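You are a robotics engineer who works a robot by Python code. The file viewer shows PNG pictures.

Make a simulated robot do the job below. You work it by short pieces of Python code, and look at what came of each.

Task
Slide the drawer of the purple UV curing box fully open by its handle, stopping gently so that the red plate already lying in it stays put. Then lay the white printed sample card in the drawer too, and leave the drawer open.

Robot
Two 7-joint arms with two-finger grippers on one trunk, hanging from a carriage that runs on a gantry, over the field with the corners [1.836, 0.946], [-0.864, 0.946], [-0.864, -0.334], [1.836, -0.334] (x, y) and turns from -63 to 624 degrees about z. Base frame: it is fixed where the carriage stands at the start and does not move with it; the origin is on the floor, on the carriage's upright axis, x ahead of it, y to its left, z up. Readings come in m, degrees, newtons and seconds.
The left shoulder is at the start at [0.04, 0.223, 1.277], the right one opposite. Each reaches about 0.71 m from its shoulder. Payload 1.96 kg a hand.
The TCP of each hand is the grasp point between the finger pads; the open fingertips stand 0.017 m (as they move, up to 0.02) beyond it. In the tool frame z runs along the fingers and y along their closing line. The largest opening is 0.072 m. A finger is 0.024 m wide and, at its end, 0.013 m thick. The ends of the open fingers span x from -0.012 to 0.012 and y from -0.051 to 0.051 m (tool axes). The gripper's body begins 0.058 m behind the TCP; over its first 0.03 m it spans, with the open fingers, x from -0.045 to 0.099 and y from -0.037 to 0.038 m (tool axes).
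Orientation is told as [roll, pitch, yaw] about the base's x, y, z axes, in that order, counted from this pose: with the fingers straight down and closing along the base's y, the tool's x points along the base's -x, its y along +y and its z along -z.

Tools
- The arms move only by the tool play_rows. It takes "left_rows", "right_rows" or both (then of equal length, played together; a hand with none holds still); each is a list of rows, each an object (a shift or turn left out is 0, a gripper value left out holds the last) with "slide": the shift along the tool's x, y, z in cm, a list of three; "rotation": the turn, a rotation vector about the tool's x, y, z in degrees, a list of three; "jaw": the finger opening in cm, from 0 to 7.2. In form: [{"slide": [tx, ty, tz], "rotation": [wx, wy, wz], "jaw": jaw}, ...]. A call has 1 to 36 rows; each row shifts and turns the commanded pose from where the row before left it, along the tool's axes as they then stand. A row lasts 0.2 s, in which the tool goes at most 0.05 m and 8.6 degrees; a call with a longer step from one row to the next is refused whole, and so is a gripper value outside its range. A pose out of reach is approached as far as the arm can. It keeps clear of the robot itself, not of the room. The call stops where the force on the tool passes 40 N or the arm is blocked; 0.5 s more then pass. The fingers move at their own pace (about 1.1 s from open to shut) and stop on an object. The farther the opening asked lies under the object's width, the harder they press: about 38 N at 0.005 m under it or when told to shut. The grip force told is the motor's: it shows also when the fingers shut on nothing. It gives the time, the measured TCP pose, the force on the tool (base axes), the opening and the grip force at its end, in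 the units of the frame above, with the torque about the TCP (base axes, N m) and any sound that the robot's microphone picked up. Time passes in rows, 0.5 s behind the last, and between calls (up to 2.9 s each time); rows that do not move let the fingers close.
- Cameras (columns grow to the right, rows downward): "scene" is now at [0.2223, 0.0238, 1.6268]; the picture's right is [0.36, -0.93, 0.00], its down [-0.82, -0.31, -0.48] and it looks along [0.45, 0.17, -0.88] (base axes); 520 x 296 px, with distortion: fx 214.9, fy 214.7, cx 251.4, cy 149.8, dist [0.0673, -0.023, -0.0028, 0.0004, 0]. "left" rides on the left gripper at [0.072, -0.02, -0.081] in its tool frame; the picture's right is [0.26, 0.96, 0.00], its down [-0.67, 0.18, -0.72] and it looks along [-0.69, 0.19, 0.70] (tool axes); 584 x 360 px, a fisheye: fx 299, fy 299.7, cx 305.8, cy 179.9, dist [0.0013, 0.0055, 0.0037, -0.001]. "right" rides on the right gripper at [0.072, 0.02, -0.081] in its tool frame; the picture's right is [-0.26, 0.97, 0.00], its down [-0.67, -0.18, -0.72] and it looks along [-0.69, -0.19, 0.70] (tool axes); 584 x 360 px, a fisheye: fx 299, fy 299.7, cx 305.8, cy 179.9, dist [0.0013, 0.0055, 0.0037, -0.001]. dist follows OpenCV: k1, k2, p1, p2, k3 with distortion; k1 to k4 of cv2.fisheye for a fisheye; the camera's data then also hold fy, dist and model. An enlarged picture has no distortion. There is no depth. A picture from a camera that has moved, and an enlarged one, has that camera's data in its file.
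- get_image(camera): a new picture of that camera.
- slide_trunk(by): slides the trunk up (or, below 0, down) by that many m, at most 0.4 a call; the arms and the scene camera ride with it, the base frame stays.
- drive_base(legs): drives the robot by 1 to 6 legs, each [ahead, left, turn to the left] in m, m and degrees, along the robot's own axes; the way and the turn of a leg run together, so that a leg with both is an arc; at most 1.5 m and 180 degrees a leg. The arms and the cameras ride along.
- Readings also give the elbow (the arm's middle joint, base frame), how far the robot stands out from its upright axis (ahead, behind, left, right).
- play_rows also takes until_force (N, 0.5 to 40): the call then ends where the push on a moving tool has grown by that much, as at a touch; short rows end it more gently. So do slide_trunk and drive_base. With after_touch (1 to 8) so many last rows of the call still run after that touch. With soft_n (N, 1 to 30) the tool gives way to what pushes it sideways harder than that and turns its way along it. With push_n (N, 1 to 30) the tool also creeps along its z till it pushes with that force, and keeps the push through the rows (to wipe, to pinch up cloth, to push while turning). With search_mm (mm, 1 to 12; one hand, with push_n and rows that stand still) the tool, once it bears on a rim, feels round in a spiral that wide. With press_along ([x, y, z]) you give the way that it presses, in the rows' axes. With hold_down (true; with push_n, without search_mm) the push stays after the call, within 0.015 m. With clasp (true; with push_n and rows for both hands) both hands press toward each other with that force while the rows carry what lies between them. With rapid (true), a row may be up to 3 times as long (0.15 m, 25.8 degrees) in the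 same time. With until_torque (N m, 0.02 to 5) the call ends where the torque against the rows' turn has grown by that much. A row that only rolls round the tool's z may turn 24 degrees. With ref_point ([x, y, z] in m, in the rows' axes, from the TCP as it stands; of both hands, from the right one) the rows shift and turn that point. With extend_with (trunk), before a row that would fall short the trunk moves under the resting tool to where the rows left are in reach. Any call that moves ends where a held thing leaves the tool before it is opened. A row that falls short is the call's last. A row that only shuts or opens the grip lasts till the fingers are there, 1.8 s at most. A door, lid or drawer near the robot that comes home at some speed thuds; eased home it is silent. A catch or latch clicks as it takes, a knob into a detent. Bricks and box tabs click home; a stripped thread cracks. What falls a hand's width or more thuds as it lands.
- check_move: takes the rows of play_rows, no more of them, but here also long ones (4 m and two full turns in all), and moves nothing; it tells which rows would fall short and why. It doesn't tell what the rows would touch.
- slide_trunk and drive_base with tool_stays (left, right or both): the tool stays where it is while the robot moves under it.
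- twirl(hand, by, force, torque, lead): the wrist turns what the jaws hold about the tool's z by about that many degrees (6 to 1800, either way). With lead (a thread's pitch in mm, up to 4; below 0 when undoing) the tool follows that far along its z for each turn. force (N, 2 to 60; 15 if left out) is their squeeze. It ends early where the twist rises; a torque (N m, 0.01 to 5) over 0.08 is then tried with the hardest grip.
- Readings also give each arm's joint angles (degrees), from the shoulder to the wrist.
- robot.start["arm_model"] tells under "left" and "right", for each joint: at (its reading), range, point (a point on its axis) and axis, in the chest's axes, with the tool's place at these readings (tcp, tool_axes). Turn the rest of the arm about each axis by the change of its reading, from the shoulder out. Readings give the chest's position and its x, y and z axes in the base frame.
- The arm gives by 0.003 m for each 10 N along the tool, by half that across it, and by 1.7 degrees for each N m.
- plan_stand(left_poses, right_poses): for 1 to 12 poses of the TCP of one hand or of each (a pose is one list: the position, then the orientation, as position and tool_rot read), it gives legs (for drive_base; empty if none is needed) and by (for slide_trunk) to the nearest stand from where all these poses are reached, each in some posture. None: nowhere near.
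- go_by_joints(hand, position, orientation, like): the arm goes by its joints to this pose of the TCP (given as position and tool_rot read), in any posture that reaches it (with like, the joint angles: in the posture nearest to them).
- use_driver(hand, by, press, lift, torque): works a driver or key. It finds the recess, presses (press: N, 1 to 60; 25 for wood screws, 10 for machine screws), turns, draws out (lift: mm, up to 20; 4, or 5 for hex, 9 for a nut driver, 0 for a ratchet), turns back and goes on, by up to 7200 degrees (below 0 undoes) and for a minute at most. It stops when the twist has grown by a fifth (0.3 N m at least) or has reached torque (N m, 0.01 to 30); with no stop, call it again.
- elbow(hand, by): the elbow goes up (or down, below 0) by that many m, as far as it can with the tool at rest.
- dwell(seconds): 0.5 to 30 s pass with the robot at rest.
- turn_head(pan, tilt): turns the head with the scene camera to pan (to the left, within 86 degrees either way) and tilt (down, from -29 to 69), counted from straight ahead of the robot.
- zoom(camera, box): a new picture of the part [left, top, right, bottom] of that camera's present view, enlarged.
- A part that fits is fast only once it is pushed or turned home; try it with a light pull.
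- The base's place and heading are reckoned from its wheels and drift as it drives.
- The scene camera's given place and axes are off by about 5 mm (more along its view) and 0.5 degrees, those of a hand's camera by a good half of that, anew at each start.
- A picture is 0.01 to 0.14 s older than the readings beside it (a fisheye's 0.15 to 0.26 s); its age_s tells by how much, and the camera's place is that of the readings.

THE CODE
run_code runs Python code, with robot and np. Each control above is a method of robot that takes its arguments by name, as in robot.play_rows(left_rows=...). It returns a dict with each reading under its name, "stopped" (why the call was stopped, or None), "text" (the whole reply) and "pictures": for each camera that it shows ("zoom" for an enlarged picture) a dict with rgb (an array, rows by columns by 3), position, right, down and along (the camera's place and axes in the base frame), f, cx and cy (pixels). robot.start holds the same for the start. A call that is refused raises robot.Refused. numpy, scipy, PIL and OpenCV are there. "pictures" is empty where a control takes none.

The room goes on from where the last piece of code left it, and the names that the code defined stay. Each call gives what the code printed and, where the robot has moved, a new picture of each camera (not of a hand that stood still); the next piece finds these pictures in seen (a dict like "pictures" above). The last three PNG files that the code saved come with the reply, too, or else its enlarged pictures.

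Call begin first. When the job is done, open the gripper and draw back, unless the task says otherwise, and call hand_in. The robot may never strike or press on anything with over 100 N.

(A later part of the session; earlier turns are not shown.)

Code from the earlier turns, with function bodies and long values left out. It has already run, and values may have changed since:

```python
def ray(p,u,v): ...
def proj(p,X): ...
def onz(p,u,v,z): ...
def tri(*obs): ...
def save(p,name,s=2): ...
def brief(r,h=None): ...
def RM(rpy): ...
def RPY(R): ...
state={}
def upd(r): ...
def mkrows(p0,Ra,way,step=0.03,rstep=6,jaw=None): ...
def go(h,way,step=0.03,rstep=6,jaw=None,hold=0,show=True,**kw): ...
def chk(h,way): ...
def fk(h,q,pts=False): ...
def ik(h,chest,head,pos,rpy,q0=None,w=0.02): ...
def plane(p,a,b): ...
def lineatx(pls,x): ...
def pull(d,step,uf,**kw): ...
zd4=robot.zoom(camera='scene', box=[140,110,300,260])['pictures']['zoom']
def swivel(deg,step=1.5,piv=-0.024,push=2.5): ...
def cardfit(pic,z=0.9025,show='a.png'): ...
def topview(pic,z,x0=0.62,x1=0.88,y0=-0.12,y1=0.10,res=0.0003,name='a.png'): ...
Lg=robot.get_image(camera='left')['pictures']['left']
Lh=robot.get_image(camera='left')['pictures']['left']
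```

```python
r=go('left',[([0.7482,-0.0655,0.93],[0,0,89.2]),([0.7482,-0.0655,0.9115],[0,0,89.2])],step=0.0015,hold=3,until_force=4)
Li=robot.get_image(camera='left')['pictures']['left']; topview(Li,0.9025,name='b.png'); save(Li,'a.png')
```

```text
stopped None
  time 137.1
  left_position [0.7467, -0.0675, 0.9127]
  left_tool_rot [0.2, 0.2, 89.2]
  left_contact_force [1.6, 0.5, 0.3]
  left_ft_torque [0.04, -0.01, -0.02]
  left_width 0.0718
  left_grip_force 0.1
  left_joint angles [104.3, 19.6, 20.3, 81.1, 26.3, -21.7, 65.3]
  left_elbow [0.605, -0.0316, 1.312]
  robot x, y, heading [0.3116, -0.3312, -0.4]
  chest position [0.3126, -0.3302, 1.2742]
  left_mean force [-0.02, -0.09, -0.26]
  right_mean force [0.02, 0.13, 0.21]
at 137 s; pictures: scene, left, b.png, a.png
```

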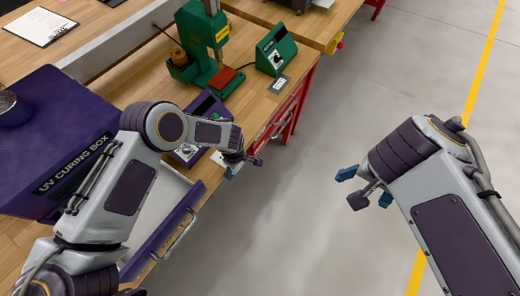

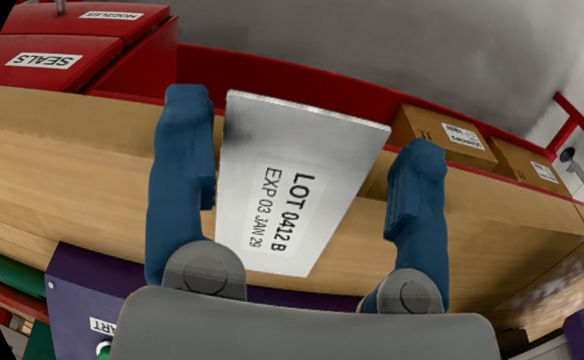

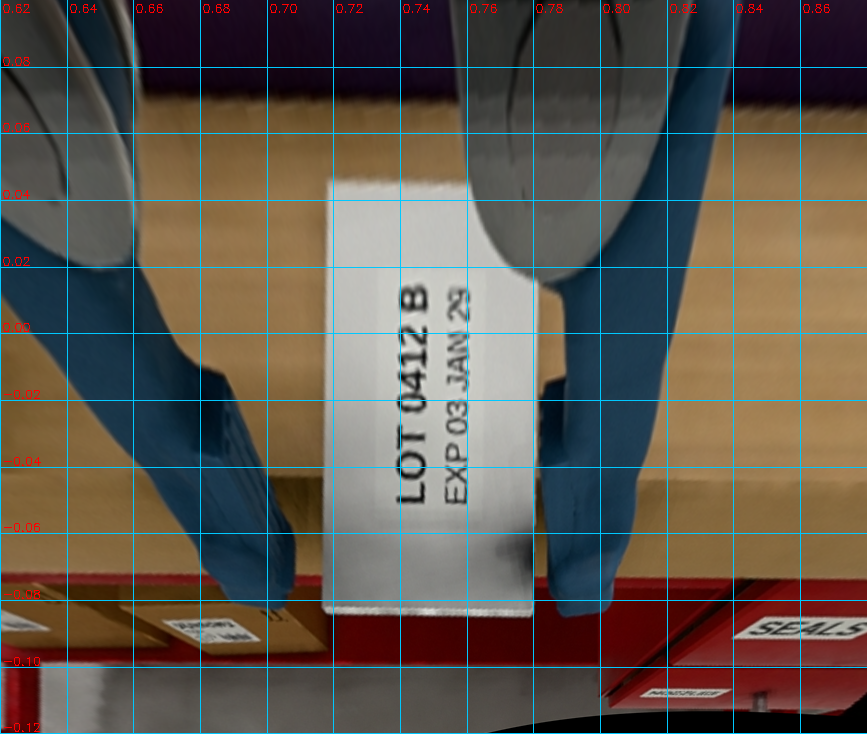

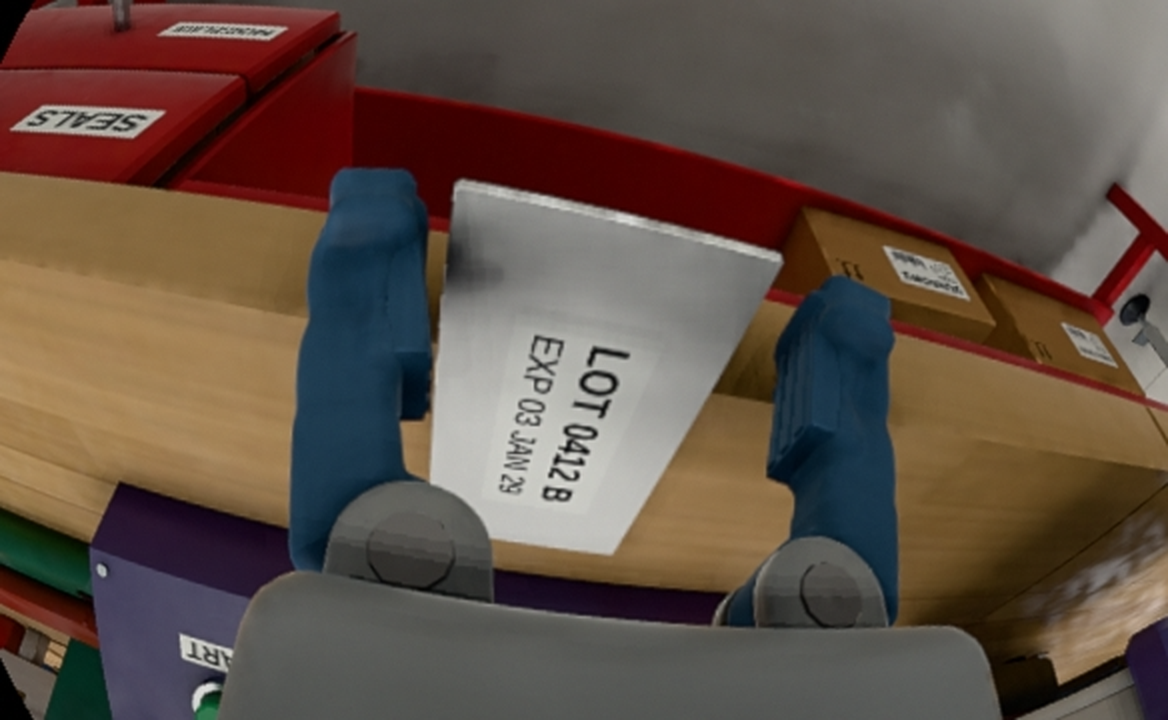

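```python
r=go('left',[([0.7487,-0.0645,0.9110],None)],step=0.001,hold=3,until_force=4)
r=upd(robot.play_rows(left_rows=[{'jaw':6.7},{'jaw':6.3},{'jaw':5.9},{'jaw':5.6},{},{},{},{},{}])); brief(r,'left')
Lj=robot.get_image(camera='left')['pictures']['left']; save(Lj,'a.png')
```

```text
stopped None
  time 138.7
  left_position [0.7487, -0.0638, 0.911]
  left_tool_rot [0.1, 0.2, 89.2]
  left_contact_force [0.2, 0.8, 0.0]
  left_ft_torque [-0.01, 0.02, 0.02]
  left_width 0.0718
  left_grip_force 0.1
  left_joint angles [103.7, 19.7, 20.1, 80.1, 26.0, -22.1, 64.8]
  left_elbow [0.6003, -0.0309, 1.3095]
  robot x, y, heading [0.3116, -0.3312, -0.4]
  chest position [0.3126, -0.3302, 1.2742]
  left_mean force [0.06, -0.02, -0.08]
  right_mean force [-0.34, 0.3, -0.13]
  stopped None
  time 141.3
  left_position [0.7487, -0.0638, 0.911]
  left_tool_rot [0.1, 0.2, 89.2]
  left_contact_force [-0.1, 0.3, 1.1]
  left_ft_torque [-0.01, 0.0, 0.01]
  left_width 0.06
  left_grip_force 21.9
  left_joint angles [103.7, 19.7, 20.1, 80.1, 26.0, -22.1, 64.7]
  left_elbow [0.6003, -0.0309, 1.3095]
  robot x, y, heading [0.3116, -0.3312, -0.4]
  chest position [0.3126, -0.3302, 1.2742]
  left_mean force [0.04, -0.12, 0.04]
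  right_mean force [-0.04, -0.1, -0.12]
at 141 s; pictures: scene, left, a.png
```

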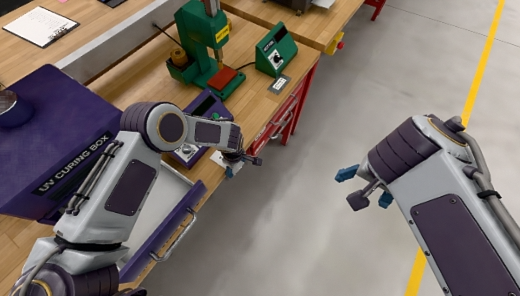

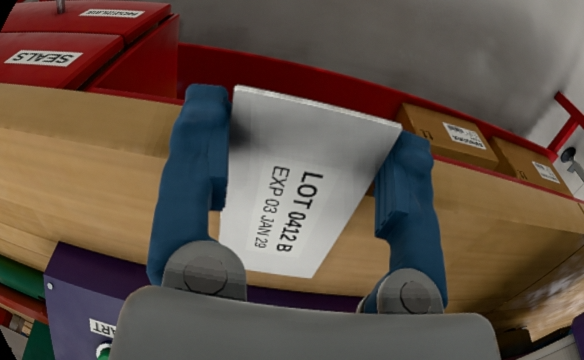

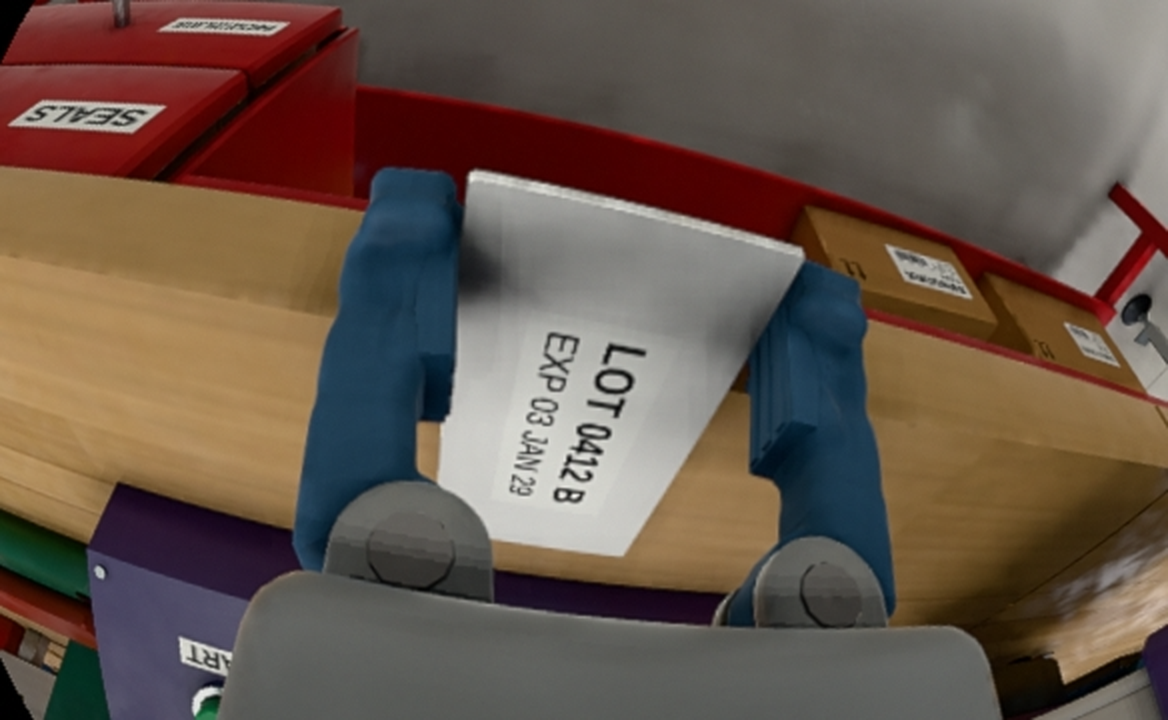

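```python
r=go('left',[([0.7487,-0.0638,0.926],None)],step=0.002,hold=6)
Lk=robot.get_image(camera='left')['pictures']['left']; save(Lk,'a.png')
```

```text
stopped None
  time 144.2
  left_position [0.7488, -0.0634, 0.9254]
  left_tool_rot [0.1, 0.3, 89.1]
  left_contact_force [0.2, -0.6, -0.6]
  left_ft_torque [0.02, 0.01, 0.02]
  left_width 0.06
  left_grip_force 21.9
  left_joint angles [106.5, 20.2, 20.0, 82.2, 26.9, -22.7, 64.8]
  left_elbow [0.5974, -0.0289, 1.3204]
  robot x, y, heading [0.3116, -0.3312, -0.4]
  chest position [0.3126, -0.3302, 1.2742]
  left_mean force [0.15, 0.04, -0.24]
  right_mean force [-0.07, -0.13, -0.06]
at 144 s; pictures: scene, left, a.png
```

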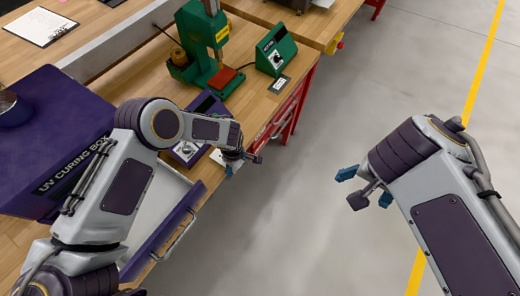

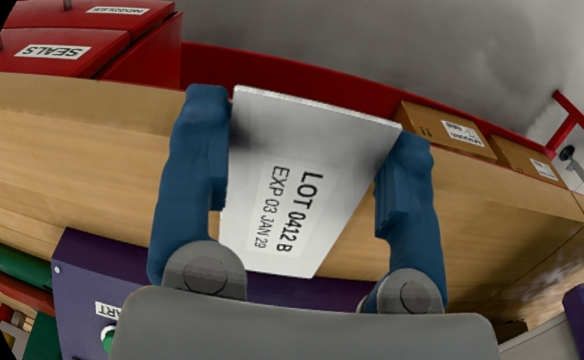

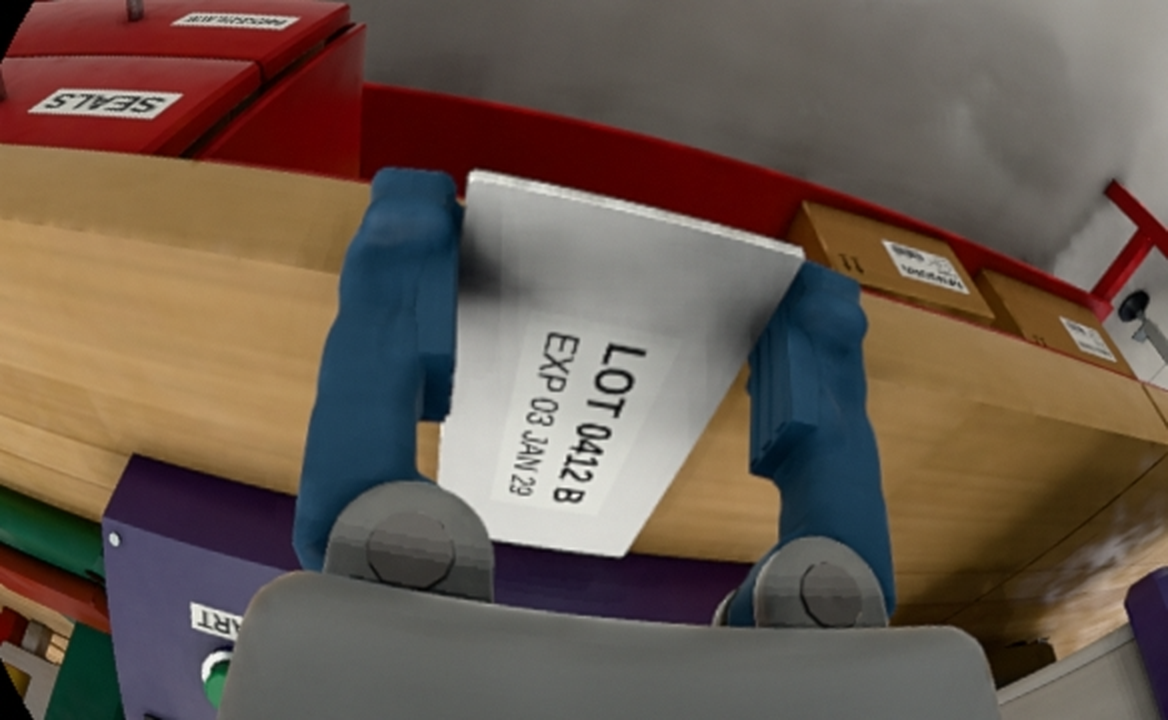

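```python
r=go('left',[([0.7487,-0.0638,1.03],None),([0.74,-0.04,1.15],None)],step=0.012)
r=go('left',[([0.72,0.0,1.16],[0,0,0])],step=0.012,rstep=4)
```

```text
stopped None
  time 148.7
  left_position [0.7396, -0.0408, 1.1499]
  left_tool_rot [0.1, 0.3, 89.1]
  left_contact_force [-0.1, -0.5, -0.8]
  left_ft_torque [0.0, -0.03, -0.01]
  left_width 0.06
  left_grip_force 21.9
  left_joint angles [144.8, 22.5, 16.0, 94.6, 40.9, -45.9, 58.5]
  left_elbow [0.5167, -0.0144, 1.4594]
  robot x, y, heading [0.3116, -0.3312, -0.4]
  chest position [0.3126, -0.3302, 1.2742]
  stopped None
  time 153.7
  left_position [0.7221, 0.0005, 1.1587]
  left_tool_rot [0.0, 0.1, -0.1]
  left_contact_force [-0.2, -0.4, -0.1]
  left_ft_torque [-0.04, -0.02, 0.01]
  left_width 0.06
  left_grip_force 22.7
  left_joint angles [151.7, 15.1, -5.4, 99.0, 16.5, -49.9, -24.7]
  left_elbow [0.4976, -0.0393, 1.4839]
  robot x, y, heading [0.3116, -0.3312, -0.4]
  chest position [0.3126, -0.3302, 1.2742]
at 154 s; pictures: scene, left
```

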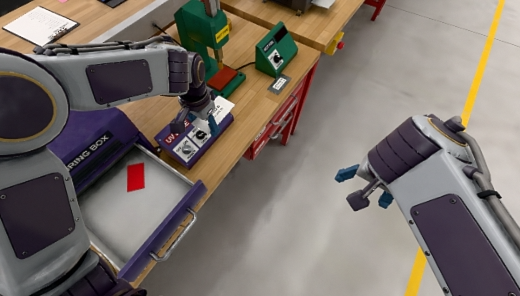

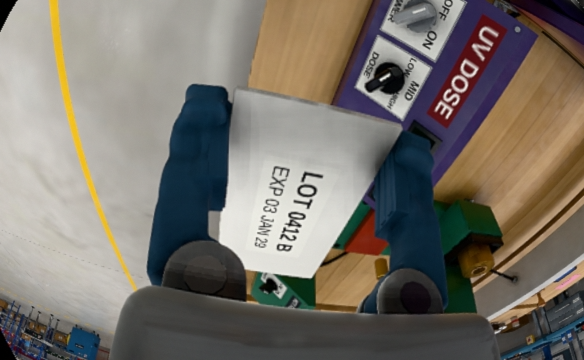

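```python
zd5=robot.zoom(camera='scene', box=[40,135,240,290])['pictures']['zoom']; save(zd5,'a.png')
r=upd(robot.drive_base(legs=[[-0.27,0,0]])); brief(r,'left')
```

```text
stopped None
  time 155.7
  left_position [0.4473, 0.004, 1.1581]
  left_tool_rot [-0.1, 0.2, 0.2]
  left_contact_force [0.0, -0.9, -1.2]
  left_ft_torque [-0.01, 0.03, 0.01]
  left_width 0.06
  left_grip_force 22.0
  left_joint angles [151.8, 15.1, -5.5, 99.1, 16.6, -49.9, -24.7]
  left_elbow [0.2259, -0.0367, 1.4813]
  robot x, y, heading [0.0407, -0.3284, -0.1]
  chest position [0.0409, -0.3291, 1.2739]
at 156 s; pictures: scene, right, left, a.png
```

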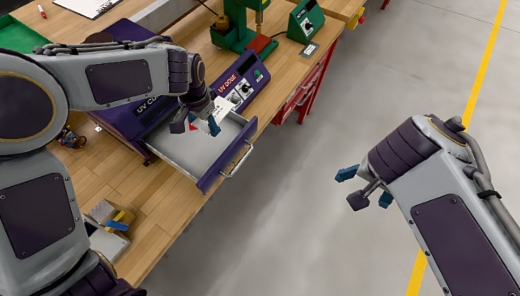

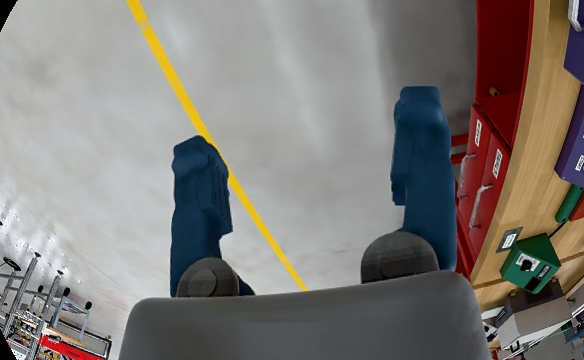

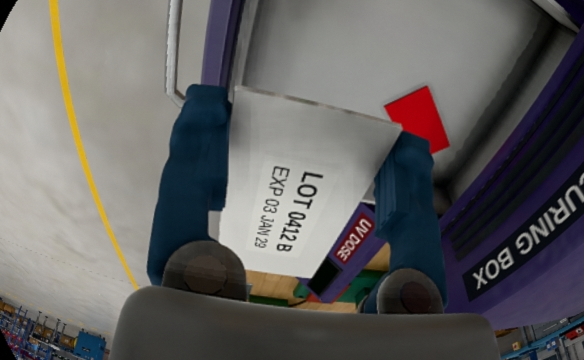

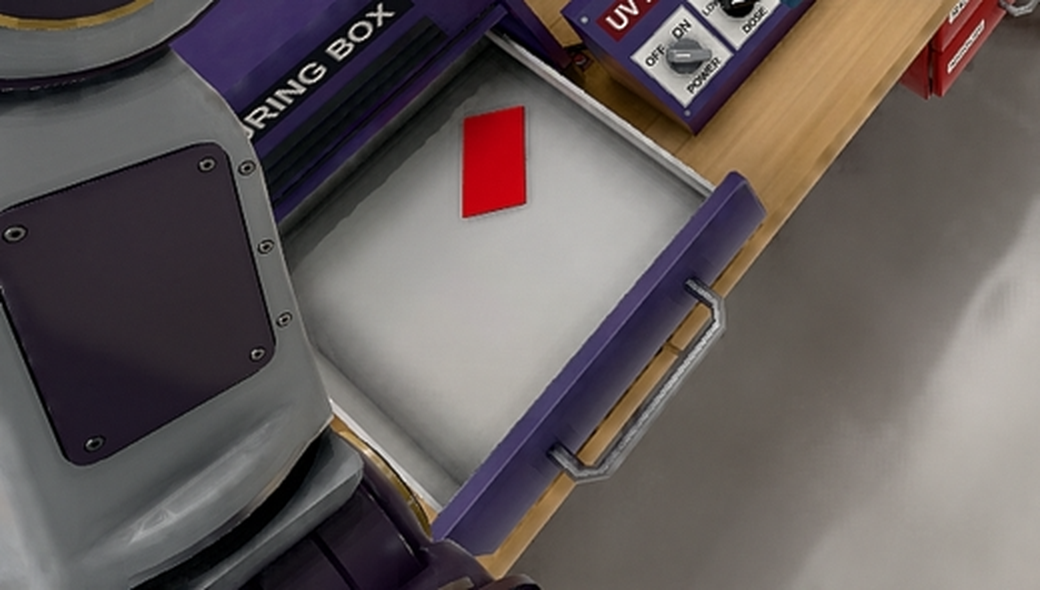

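```python
Lm=seen['left']
for a,b,c in [((412,166),(465,117),(449,146)),((462,137),(524,107),None),((516,219),(525,203),(384,106)),((464,250),(463,217),(427,86))]:
    obs=[(zd4,a[0]/2,a[1]/2),(zd5,b[0]/2,b[1]/2)]
    print('plate',tri(*obs), tri(*obs,(Lm,*c)) if c else '')
print('rim far front',tri((zd4,724/2,139/2),(zd5,716/2,190/2)))
print('panel near',tri((zd4,640/2,512/2),(zd5,432/2,533/2)))
print('panel far',tri((zd4,742/2,112/2),(zd5,733/2,173/2)))
for z in (1.04,): print([onz(zd4,u/2,v/2,z).round(3) for u,v in [(296,384),(634,484),(724,139),(428,70)]])
```

```text
plate (array([0.5364, 0.1943, 0.9778]), [0.0024, 0.0024]) (array([0.5341, 0.1985, 0.9775]), [0.0056, 0.0041, 0.0084])
plate (array([0.5723, 0.1641, 0.974 ]), [0.0012, 0.0012]) 
plate (array([0.5139, 0.0963, 0.9779]), [0.0012, 0.0012]) (array([0.5134, 0.1026, 0.9696]), [0.0054, 0.0012, 0.0061])
plate (array([0.478 , 0.1267, 0.9803]), [0.0011, 0.0011]) (array([0.4757, 0.1332, 0.9739]), [0.0061, 0.0028, 0.0085])
rim far front (array([ 0.6007, -0.0479,  1.0341]), [0.0033, 0.0033])
panel near (array([ 0.3338, -0.0534,  1.0345]), [0.0058, 0.0058])
panel far (array([ 0.6156, -0.0569,  1.0536]), [0.0023, 0.0023])
[array([0.345, 0.184, 1.04 ]), array([ 0.344, -0.049,  1.04 ]), array([ 0.595, -0.05 ,  1.04 ]), array([0.593, 0.186, 1.04 ])]
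at 156 s; pictures: none, as the robot has not moved
```

```python
chk('left',[([0.455,0.022,1.10],[0,4,0]),([0.455,0.022,0.99],None)])
r=go('left',[([0.455,0.022,1.10],[0,4,0])],step=0.012)
r=go('left',[([0.455,0.022,1.02],[0,4,0])],step=0.004,hold=3,until_force=5)
Ln=robot.get_image(camera='left')['pictures']['left']; save(Ln,'a.png')
zd6=robot.zoom(camera='scene', box=[130,95,280,200])['pictures']['zoom']; save(zd6,'b.png')
```

```text
every row is in reach
  stopped None
  time 158.1
  left_position [0.4547, 0.0225, 1.1016]
  left_tool_rot [0.3, 3.8, 0.3]
  left_contact_force [0.2, 0.3, -0.8]
  left_ft_torque [-0.01, -0.02, 0.0]
  left_width 0.06
  left_grip_force 22.1
  left_joint angles [140.0, 17.0, -6.4, 92.7, 14.8, -47.8, -26.2]
  left_elbow [0.2604, -0.0273, 1.4446]
  robot x, y, heading [0.039, -0.3295, 0.1]
  chest position [0.0404, -0.3307, 1.2748]
  stopped None
  time 163.0
  left_position [0.4557, 0.0204, 1.0197]
  left_tool_rot [-0.1, 4.4, -0.2]
  left_contact_force [-0.4, 0.0, 0.6]
  left_ft_torque [-0.03, 0.02, 0.0]
  left_width 0.06
  left_grip_force 21.8
  left_joint angles [126.7, 19.3, -4.0, 89.8, 11.9, -38.5, -25.1]
  left_elbow [0.2943, -0.0171, 1.4]
  robot x, y, heading [0.039, -0.3295, 0.1]
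  chest position [0.0404, -0.3308, 1.2748]
  left_mean force [0.27, -0.35, -0.43]
  right_mean force [0.26, -0.03, 0.03]
at 163 s; pictures: scene, left, a.png, b.png
```

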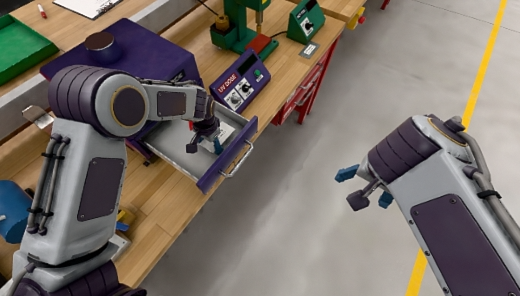

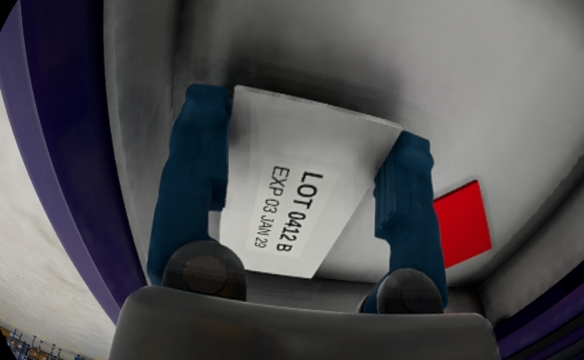

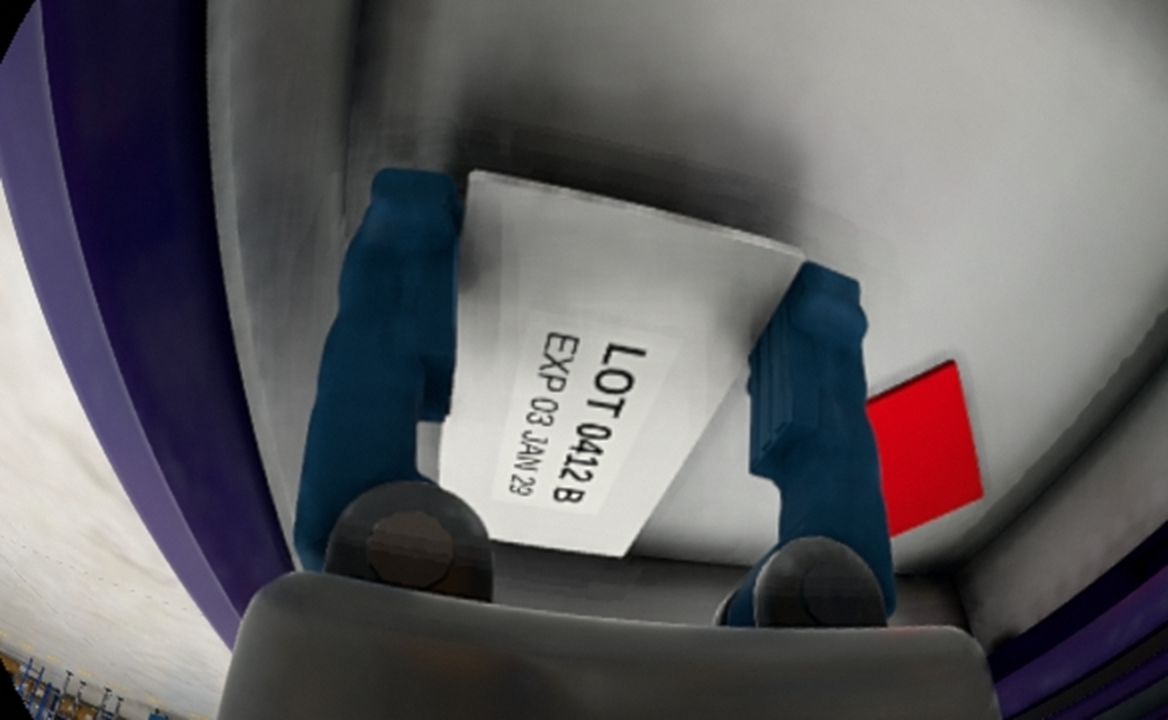

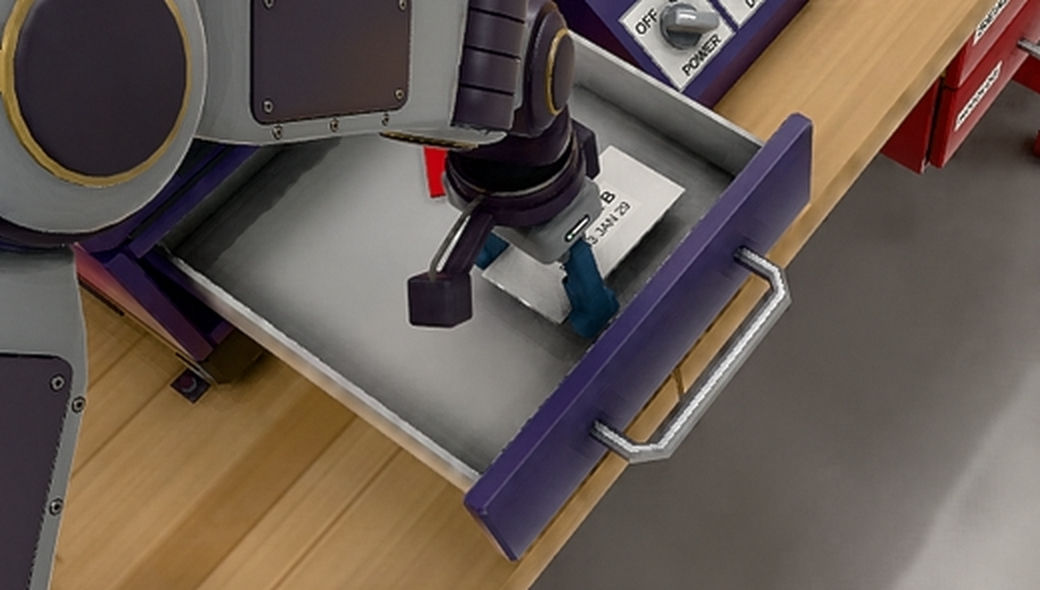

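```python
r=go('left',[([0.455,0.023,0.985],None)],step=0.001,until_force=3.5)
r=upd(robot.dwell(seconds=0.6)); print(r['left_position'],r.get('left_mean force'))
Lo=robot.get_image(camera='left')['pictures']['left']; save(Lo,'a.png')
```

```text
stopped stopped in row 23 (left hand): the force on the tool changed by as much as was asked; the commanded pose now lies on the row's line, as far along as the tool got
  time 168.2
  left_position [0.4566, 0.0245, 0.9985]
  left_tool_rot [-0.1, 4.4, -0.2]
  left_contact_force [0.5, -0.9, -0.2]
  left_ft_torque [0.03, -0.02, 0.02]
  left_width 0.06
  left_grip_force 22.2
  left_joint angles [122.6, 19.7, -3.5, 87.5, 11.0, -36.9, -25.0]
  left_elbow [0.3052, -0.0192, 1.3823]
  robot x, y, heading [0.039, -0.3295, 0.1]
  chest position [0.0404, -0.3307, 1.2747]
[0.4587, 0.0244, 0.9972] [-0.12, -0.17, 0.51]
at 169 s; pictures: scene, left, a.png
```

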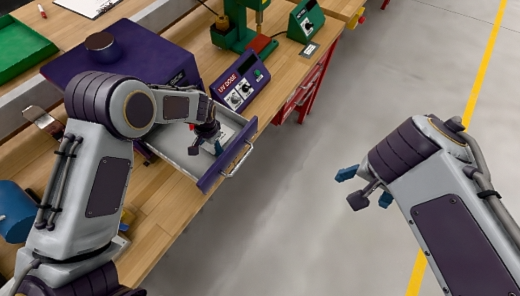

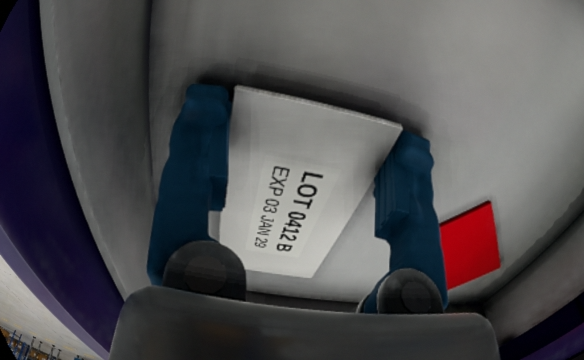

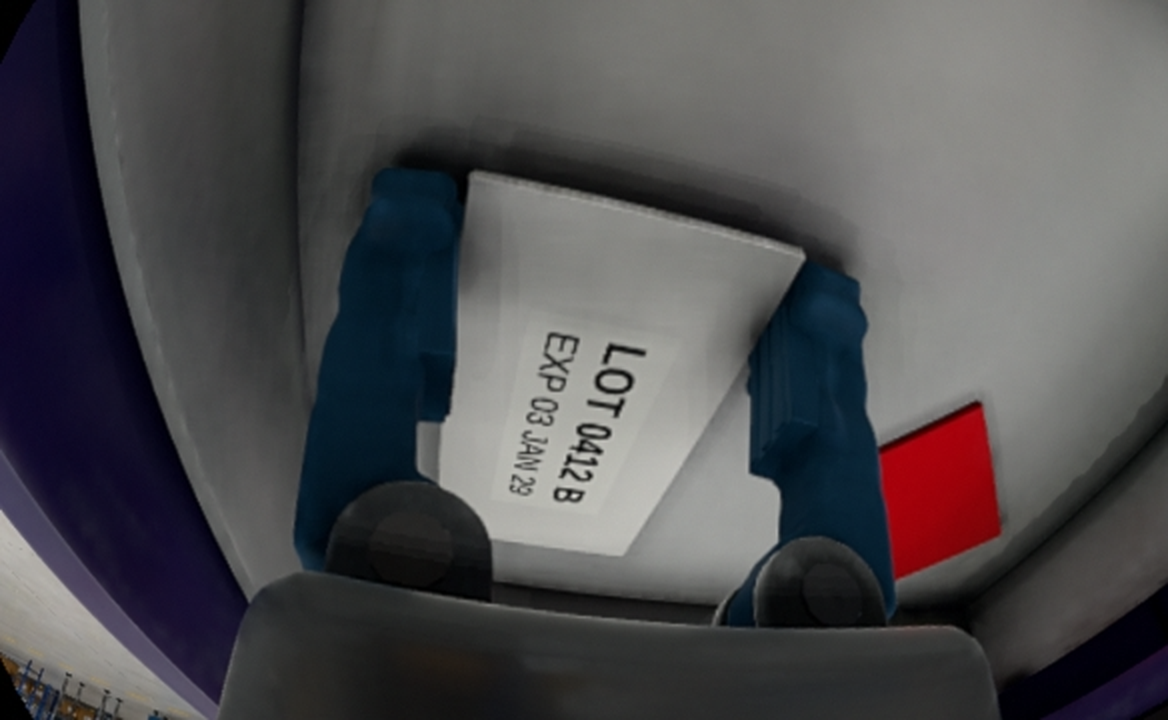

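```python
ok=False
for i in range(8):
    r=upd(robot.play_rows(left_rows=[{'slide':[0,0,0.06]},{},{},{},{}]))
    print(r['left_position'],r['left_mean force'],r['left_ft_torque'],r['left_width'])
    if r['left_mean force'][2]>1.5: ok=True; break
if ok:
    r=upd(robot.play_rows(left_rows=[{'jaw':6.0},{},{'jaw':6.4},{},{'jaw':6.8},{'jaw':7.2},{},{},{}])); brief(r,'left'); print([l for l in r['text'].split('\n') if 'sound' in l or 'hear' in l])
Lp=robot.get_image(camera='left')['pictures']['left']; save(Lp,'a.png')
```

```text
[0.4578, 0.0239, 0.9991] [0.03, -0.1, 0.38] [0.12, -0.09, -0.07] 0.06
[0.4574, 0.024, 0.9991] [1.11, -0.48, 2.63] [0.02, 0.0, -0.01] 0.06
  stopped None
  time 173.8
  left_position [0.4563, 0.0233, 0.9963]
  left_tool_rot [0.0, 4.4, -0.3]
  left_contact_force [0.7, 0.6, 0.2]
  left_ft_torque [0.0, 0.01, 0.0]
  left_width 0.0719
  left_grip_force 0.1
  left_joint angles [122.5, 19.7, -3.5, 87.7, 11.0, -36.6, -25.0]
  left_elbow [0.3012, -0.0188, 1.3827]
  robot x, y, heading [0.039, -0.3295, 0.1]
  chest position [0.0404, -0.3307, 1.2748]
  left_mean force [0.06, 0.13, 1.23]
  right_mean force [0.0, -0.18, -0.1]
[]
at 174 s; pictures: scene, left, a.png
```

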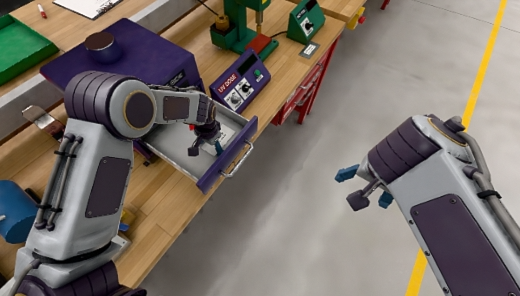

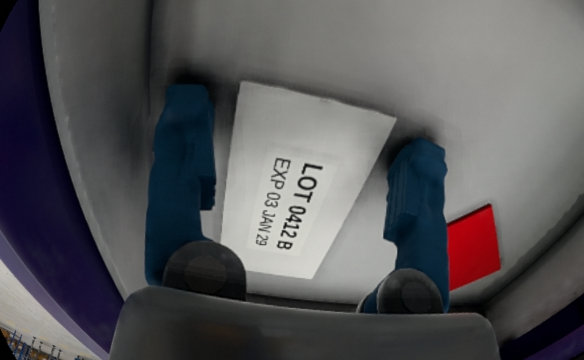

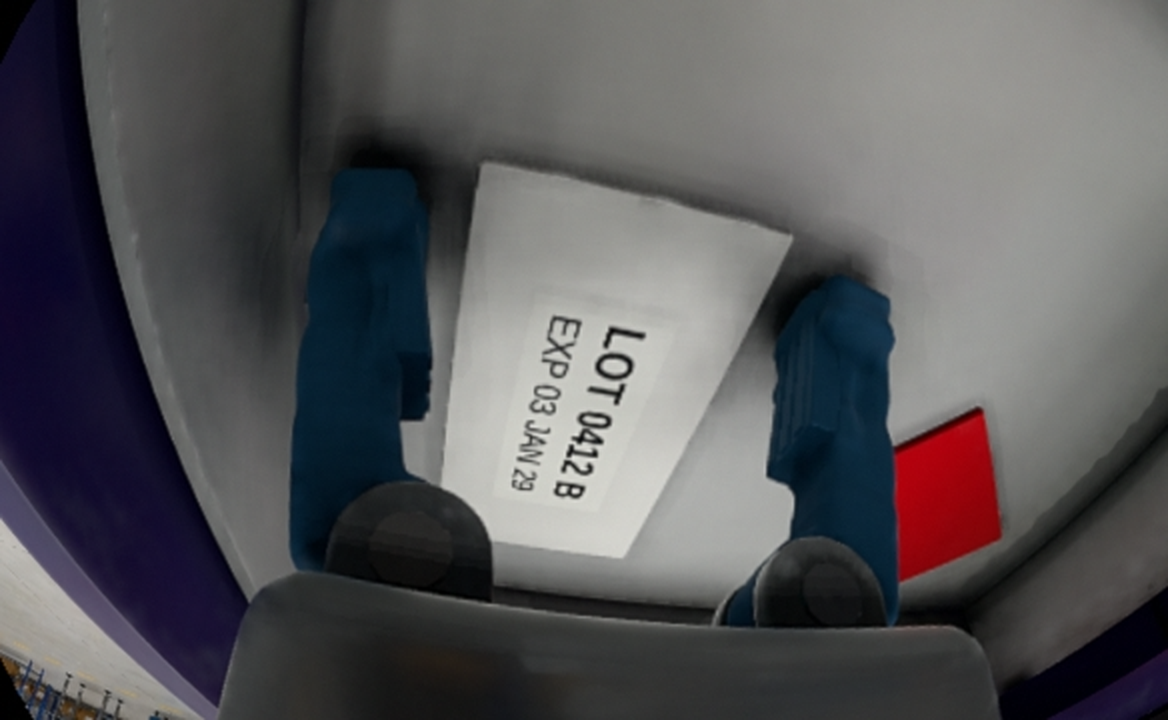

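```python
p,R=state['left']
r=go('left',[(p+[0,0,0.02],None)],step=0.004,show=False)
r=go('left',[([0.456,0.023,1.15],None),([0.455,-0.04,1.32],[0,0,0])],step=0.02)
r=upd(robot.drive_base(legs=[[0.06,0.25,0]])); brief(r)
r=upd(robot.turn_head(pan=15,tilt=66))
robot.dwell(seconds=2)
zd7=robot.zoom(camera='scene', box=[140,110,300,260])['pictures']['zoom']; save(zd7,'a.png')
```

```text
stopped None
  time 179.2
  left_position [0.4541, -0.0404, 1.3209]
  left_tool_rot [0.2, -0.3, 0.2]
  left_contact_force [-0.4, 0.3, 0.2]
  left_ft_torque [0.02, 0.01, -0.02]
  left_width 0.0719
  left_grip_force 0.1
  left_joint angles [162.4, 4.5, -4.1, 82.1, 17.5, -79.3, -22.3]
  left_elbow [0.1862, -0.0854, 1.5129]
  robot x, y, heading [0.039, -0.3295, 0.1]
  chest position [0.0405, -0.3307, 1.2748]
  stopped None
  time 181.2
  left_position [0.5139, 0.2053, 1.3196]
  left_tool_rot [0.1, -0.3, 0.0]
  left_contact_force [0.2, -0.7, 0.0]
  left_ft_torque [0.0, -0.01, -0.01]
  left_width 0.0719
  left_grip_force 0.0
  left_joint angles [162.3, 4.5, -4.1, 82.1, 17.5, -79.3, -22.3]
  left_elbow [0.2466, 0.1594, 1.5151]
  right_position [0.5521, -0.1534, 1.2014]
  right_tool_rot [-0.1, 0.3, -0.3]
  right_contact_force [0.0, -0.6, 0.1]
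  right_ft_torque [0.06, -0.02, -0.02]
  right_width 0.072
  right_grip_force 0.0
  right_joint angles [133.5, -6.4, 42.3, 65.6, 60.0, -60.3, -20.6]
  right_elbow [0.3399, -0.2602, 1.4359]
  robot x, y, heading [0.101, -0.0852, -0.4]
  chest position [0.0979, -0.0832, 1.2746]
at 184 s; pictures: scene, right, left, a.png
```

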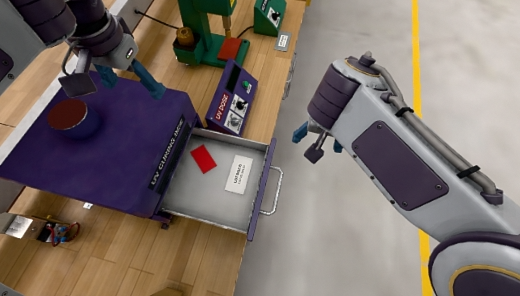

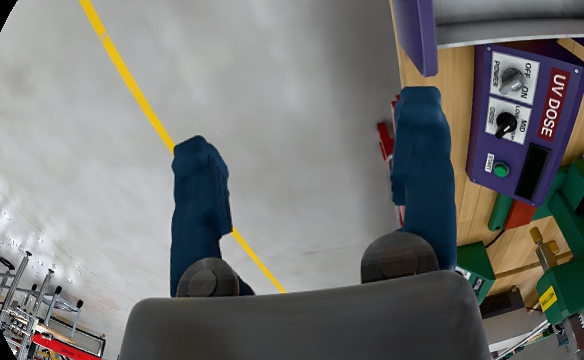

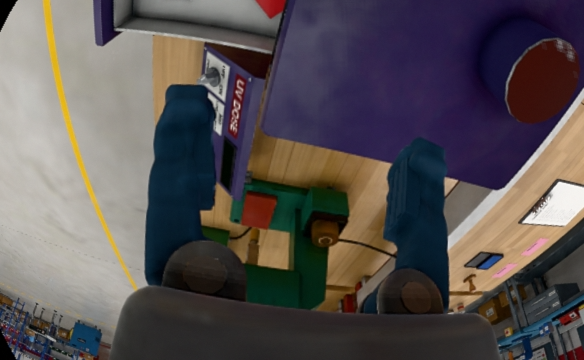

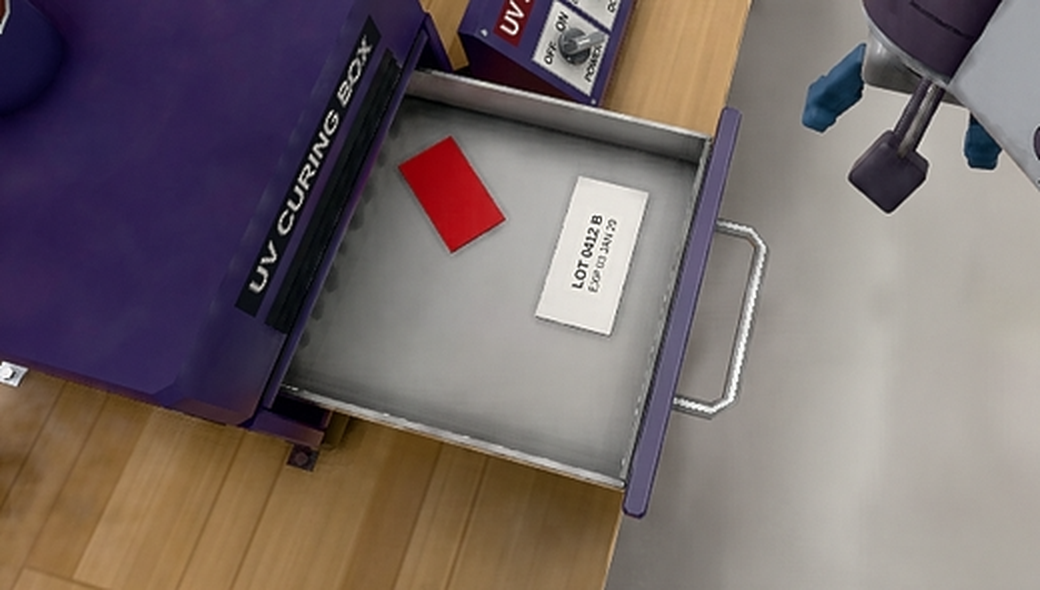

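Request:
hand_in()

```text
Handed in.
```

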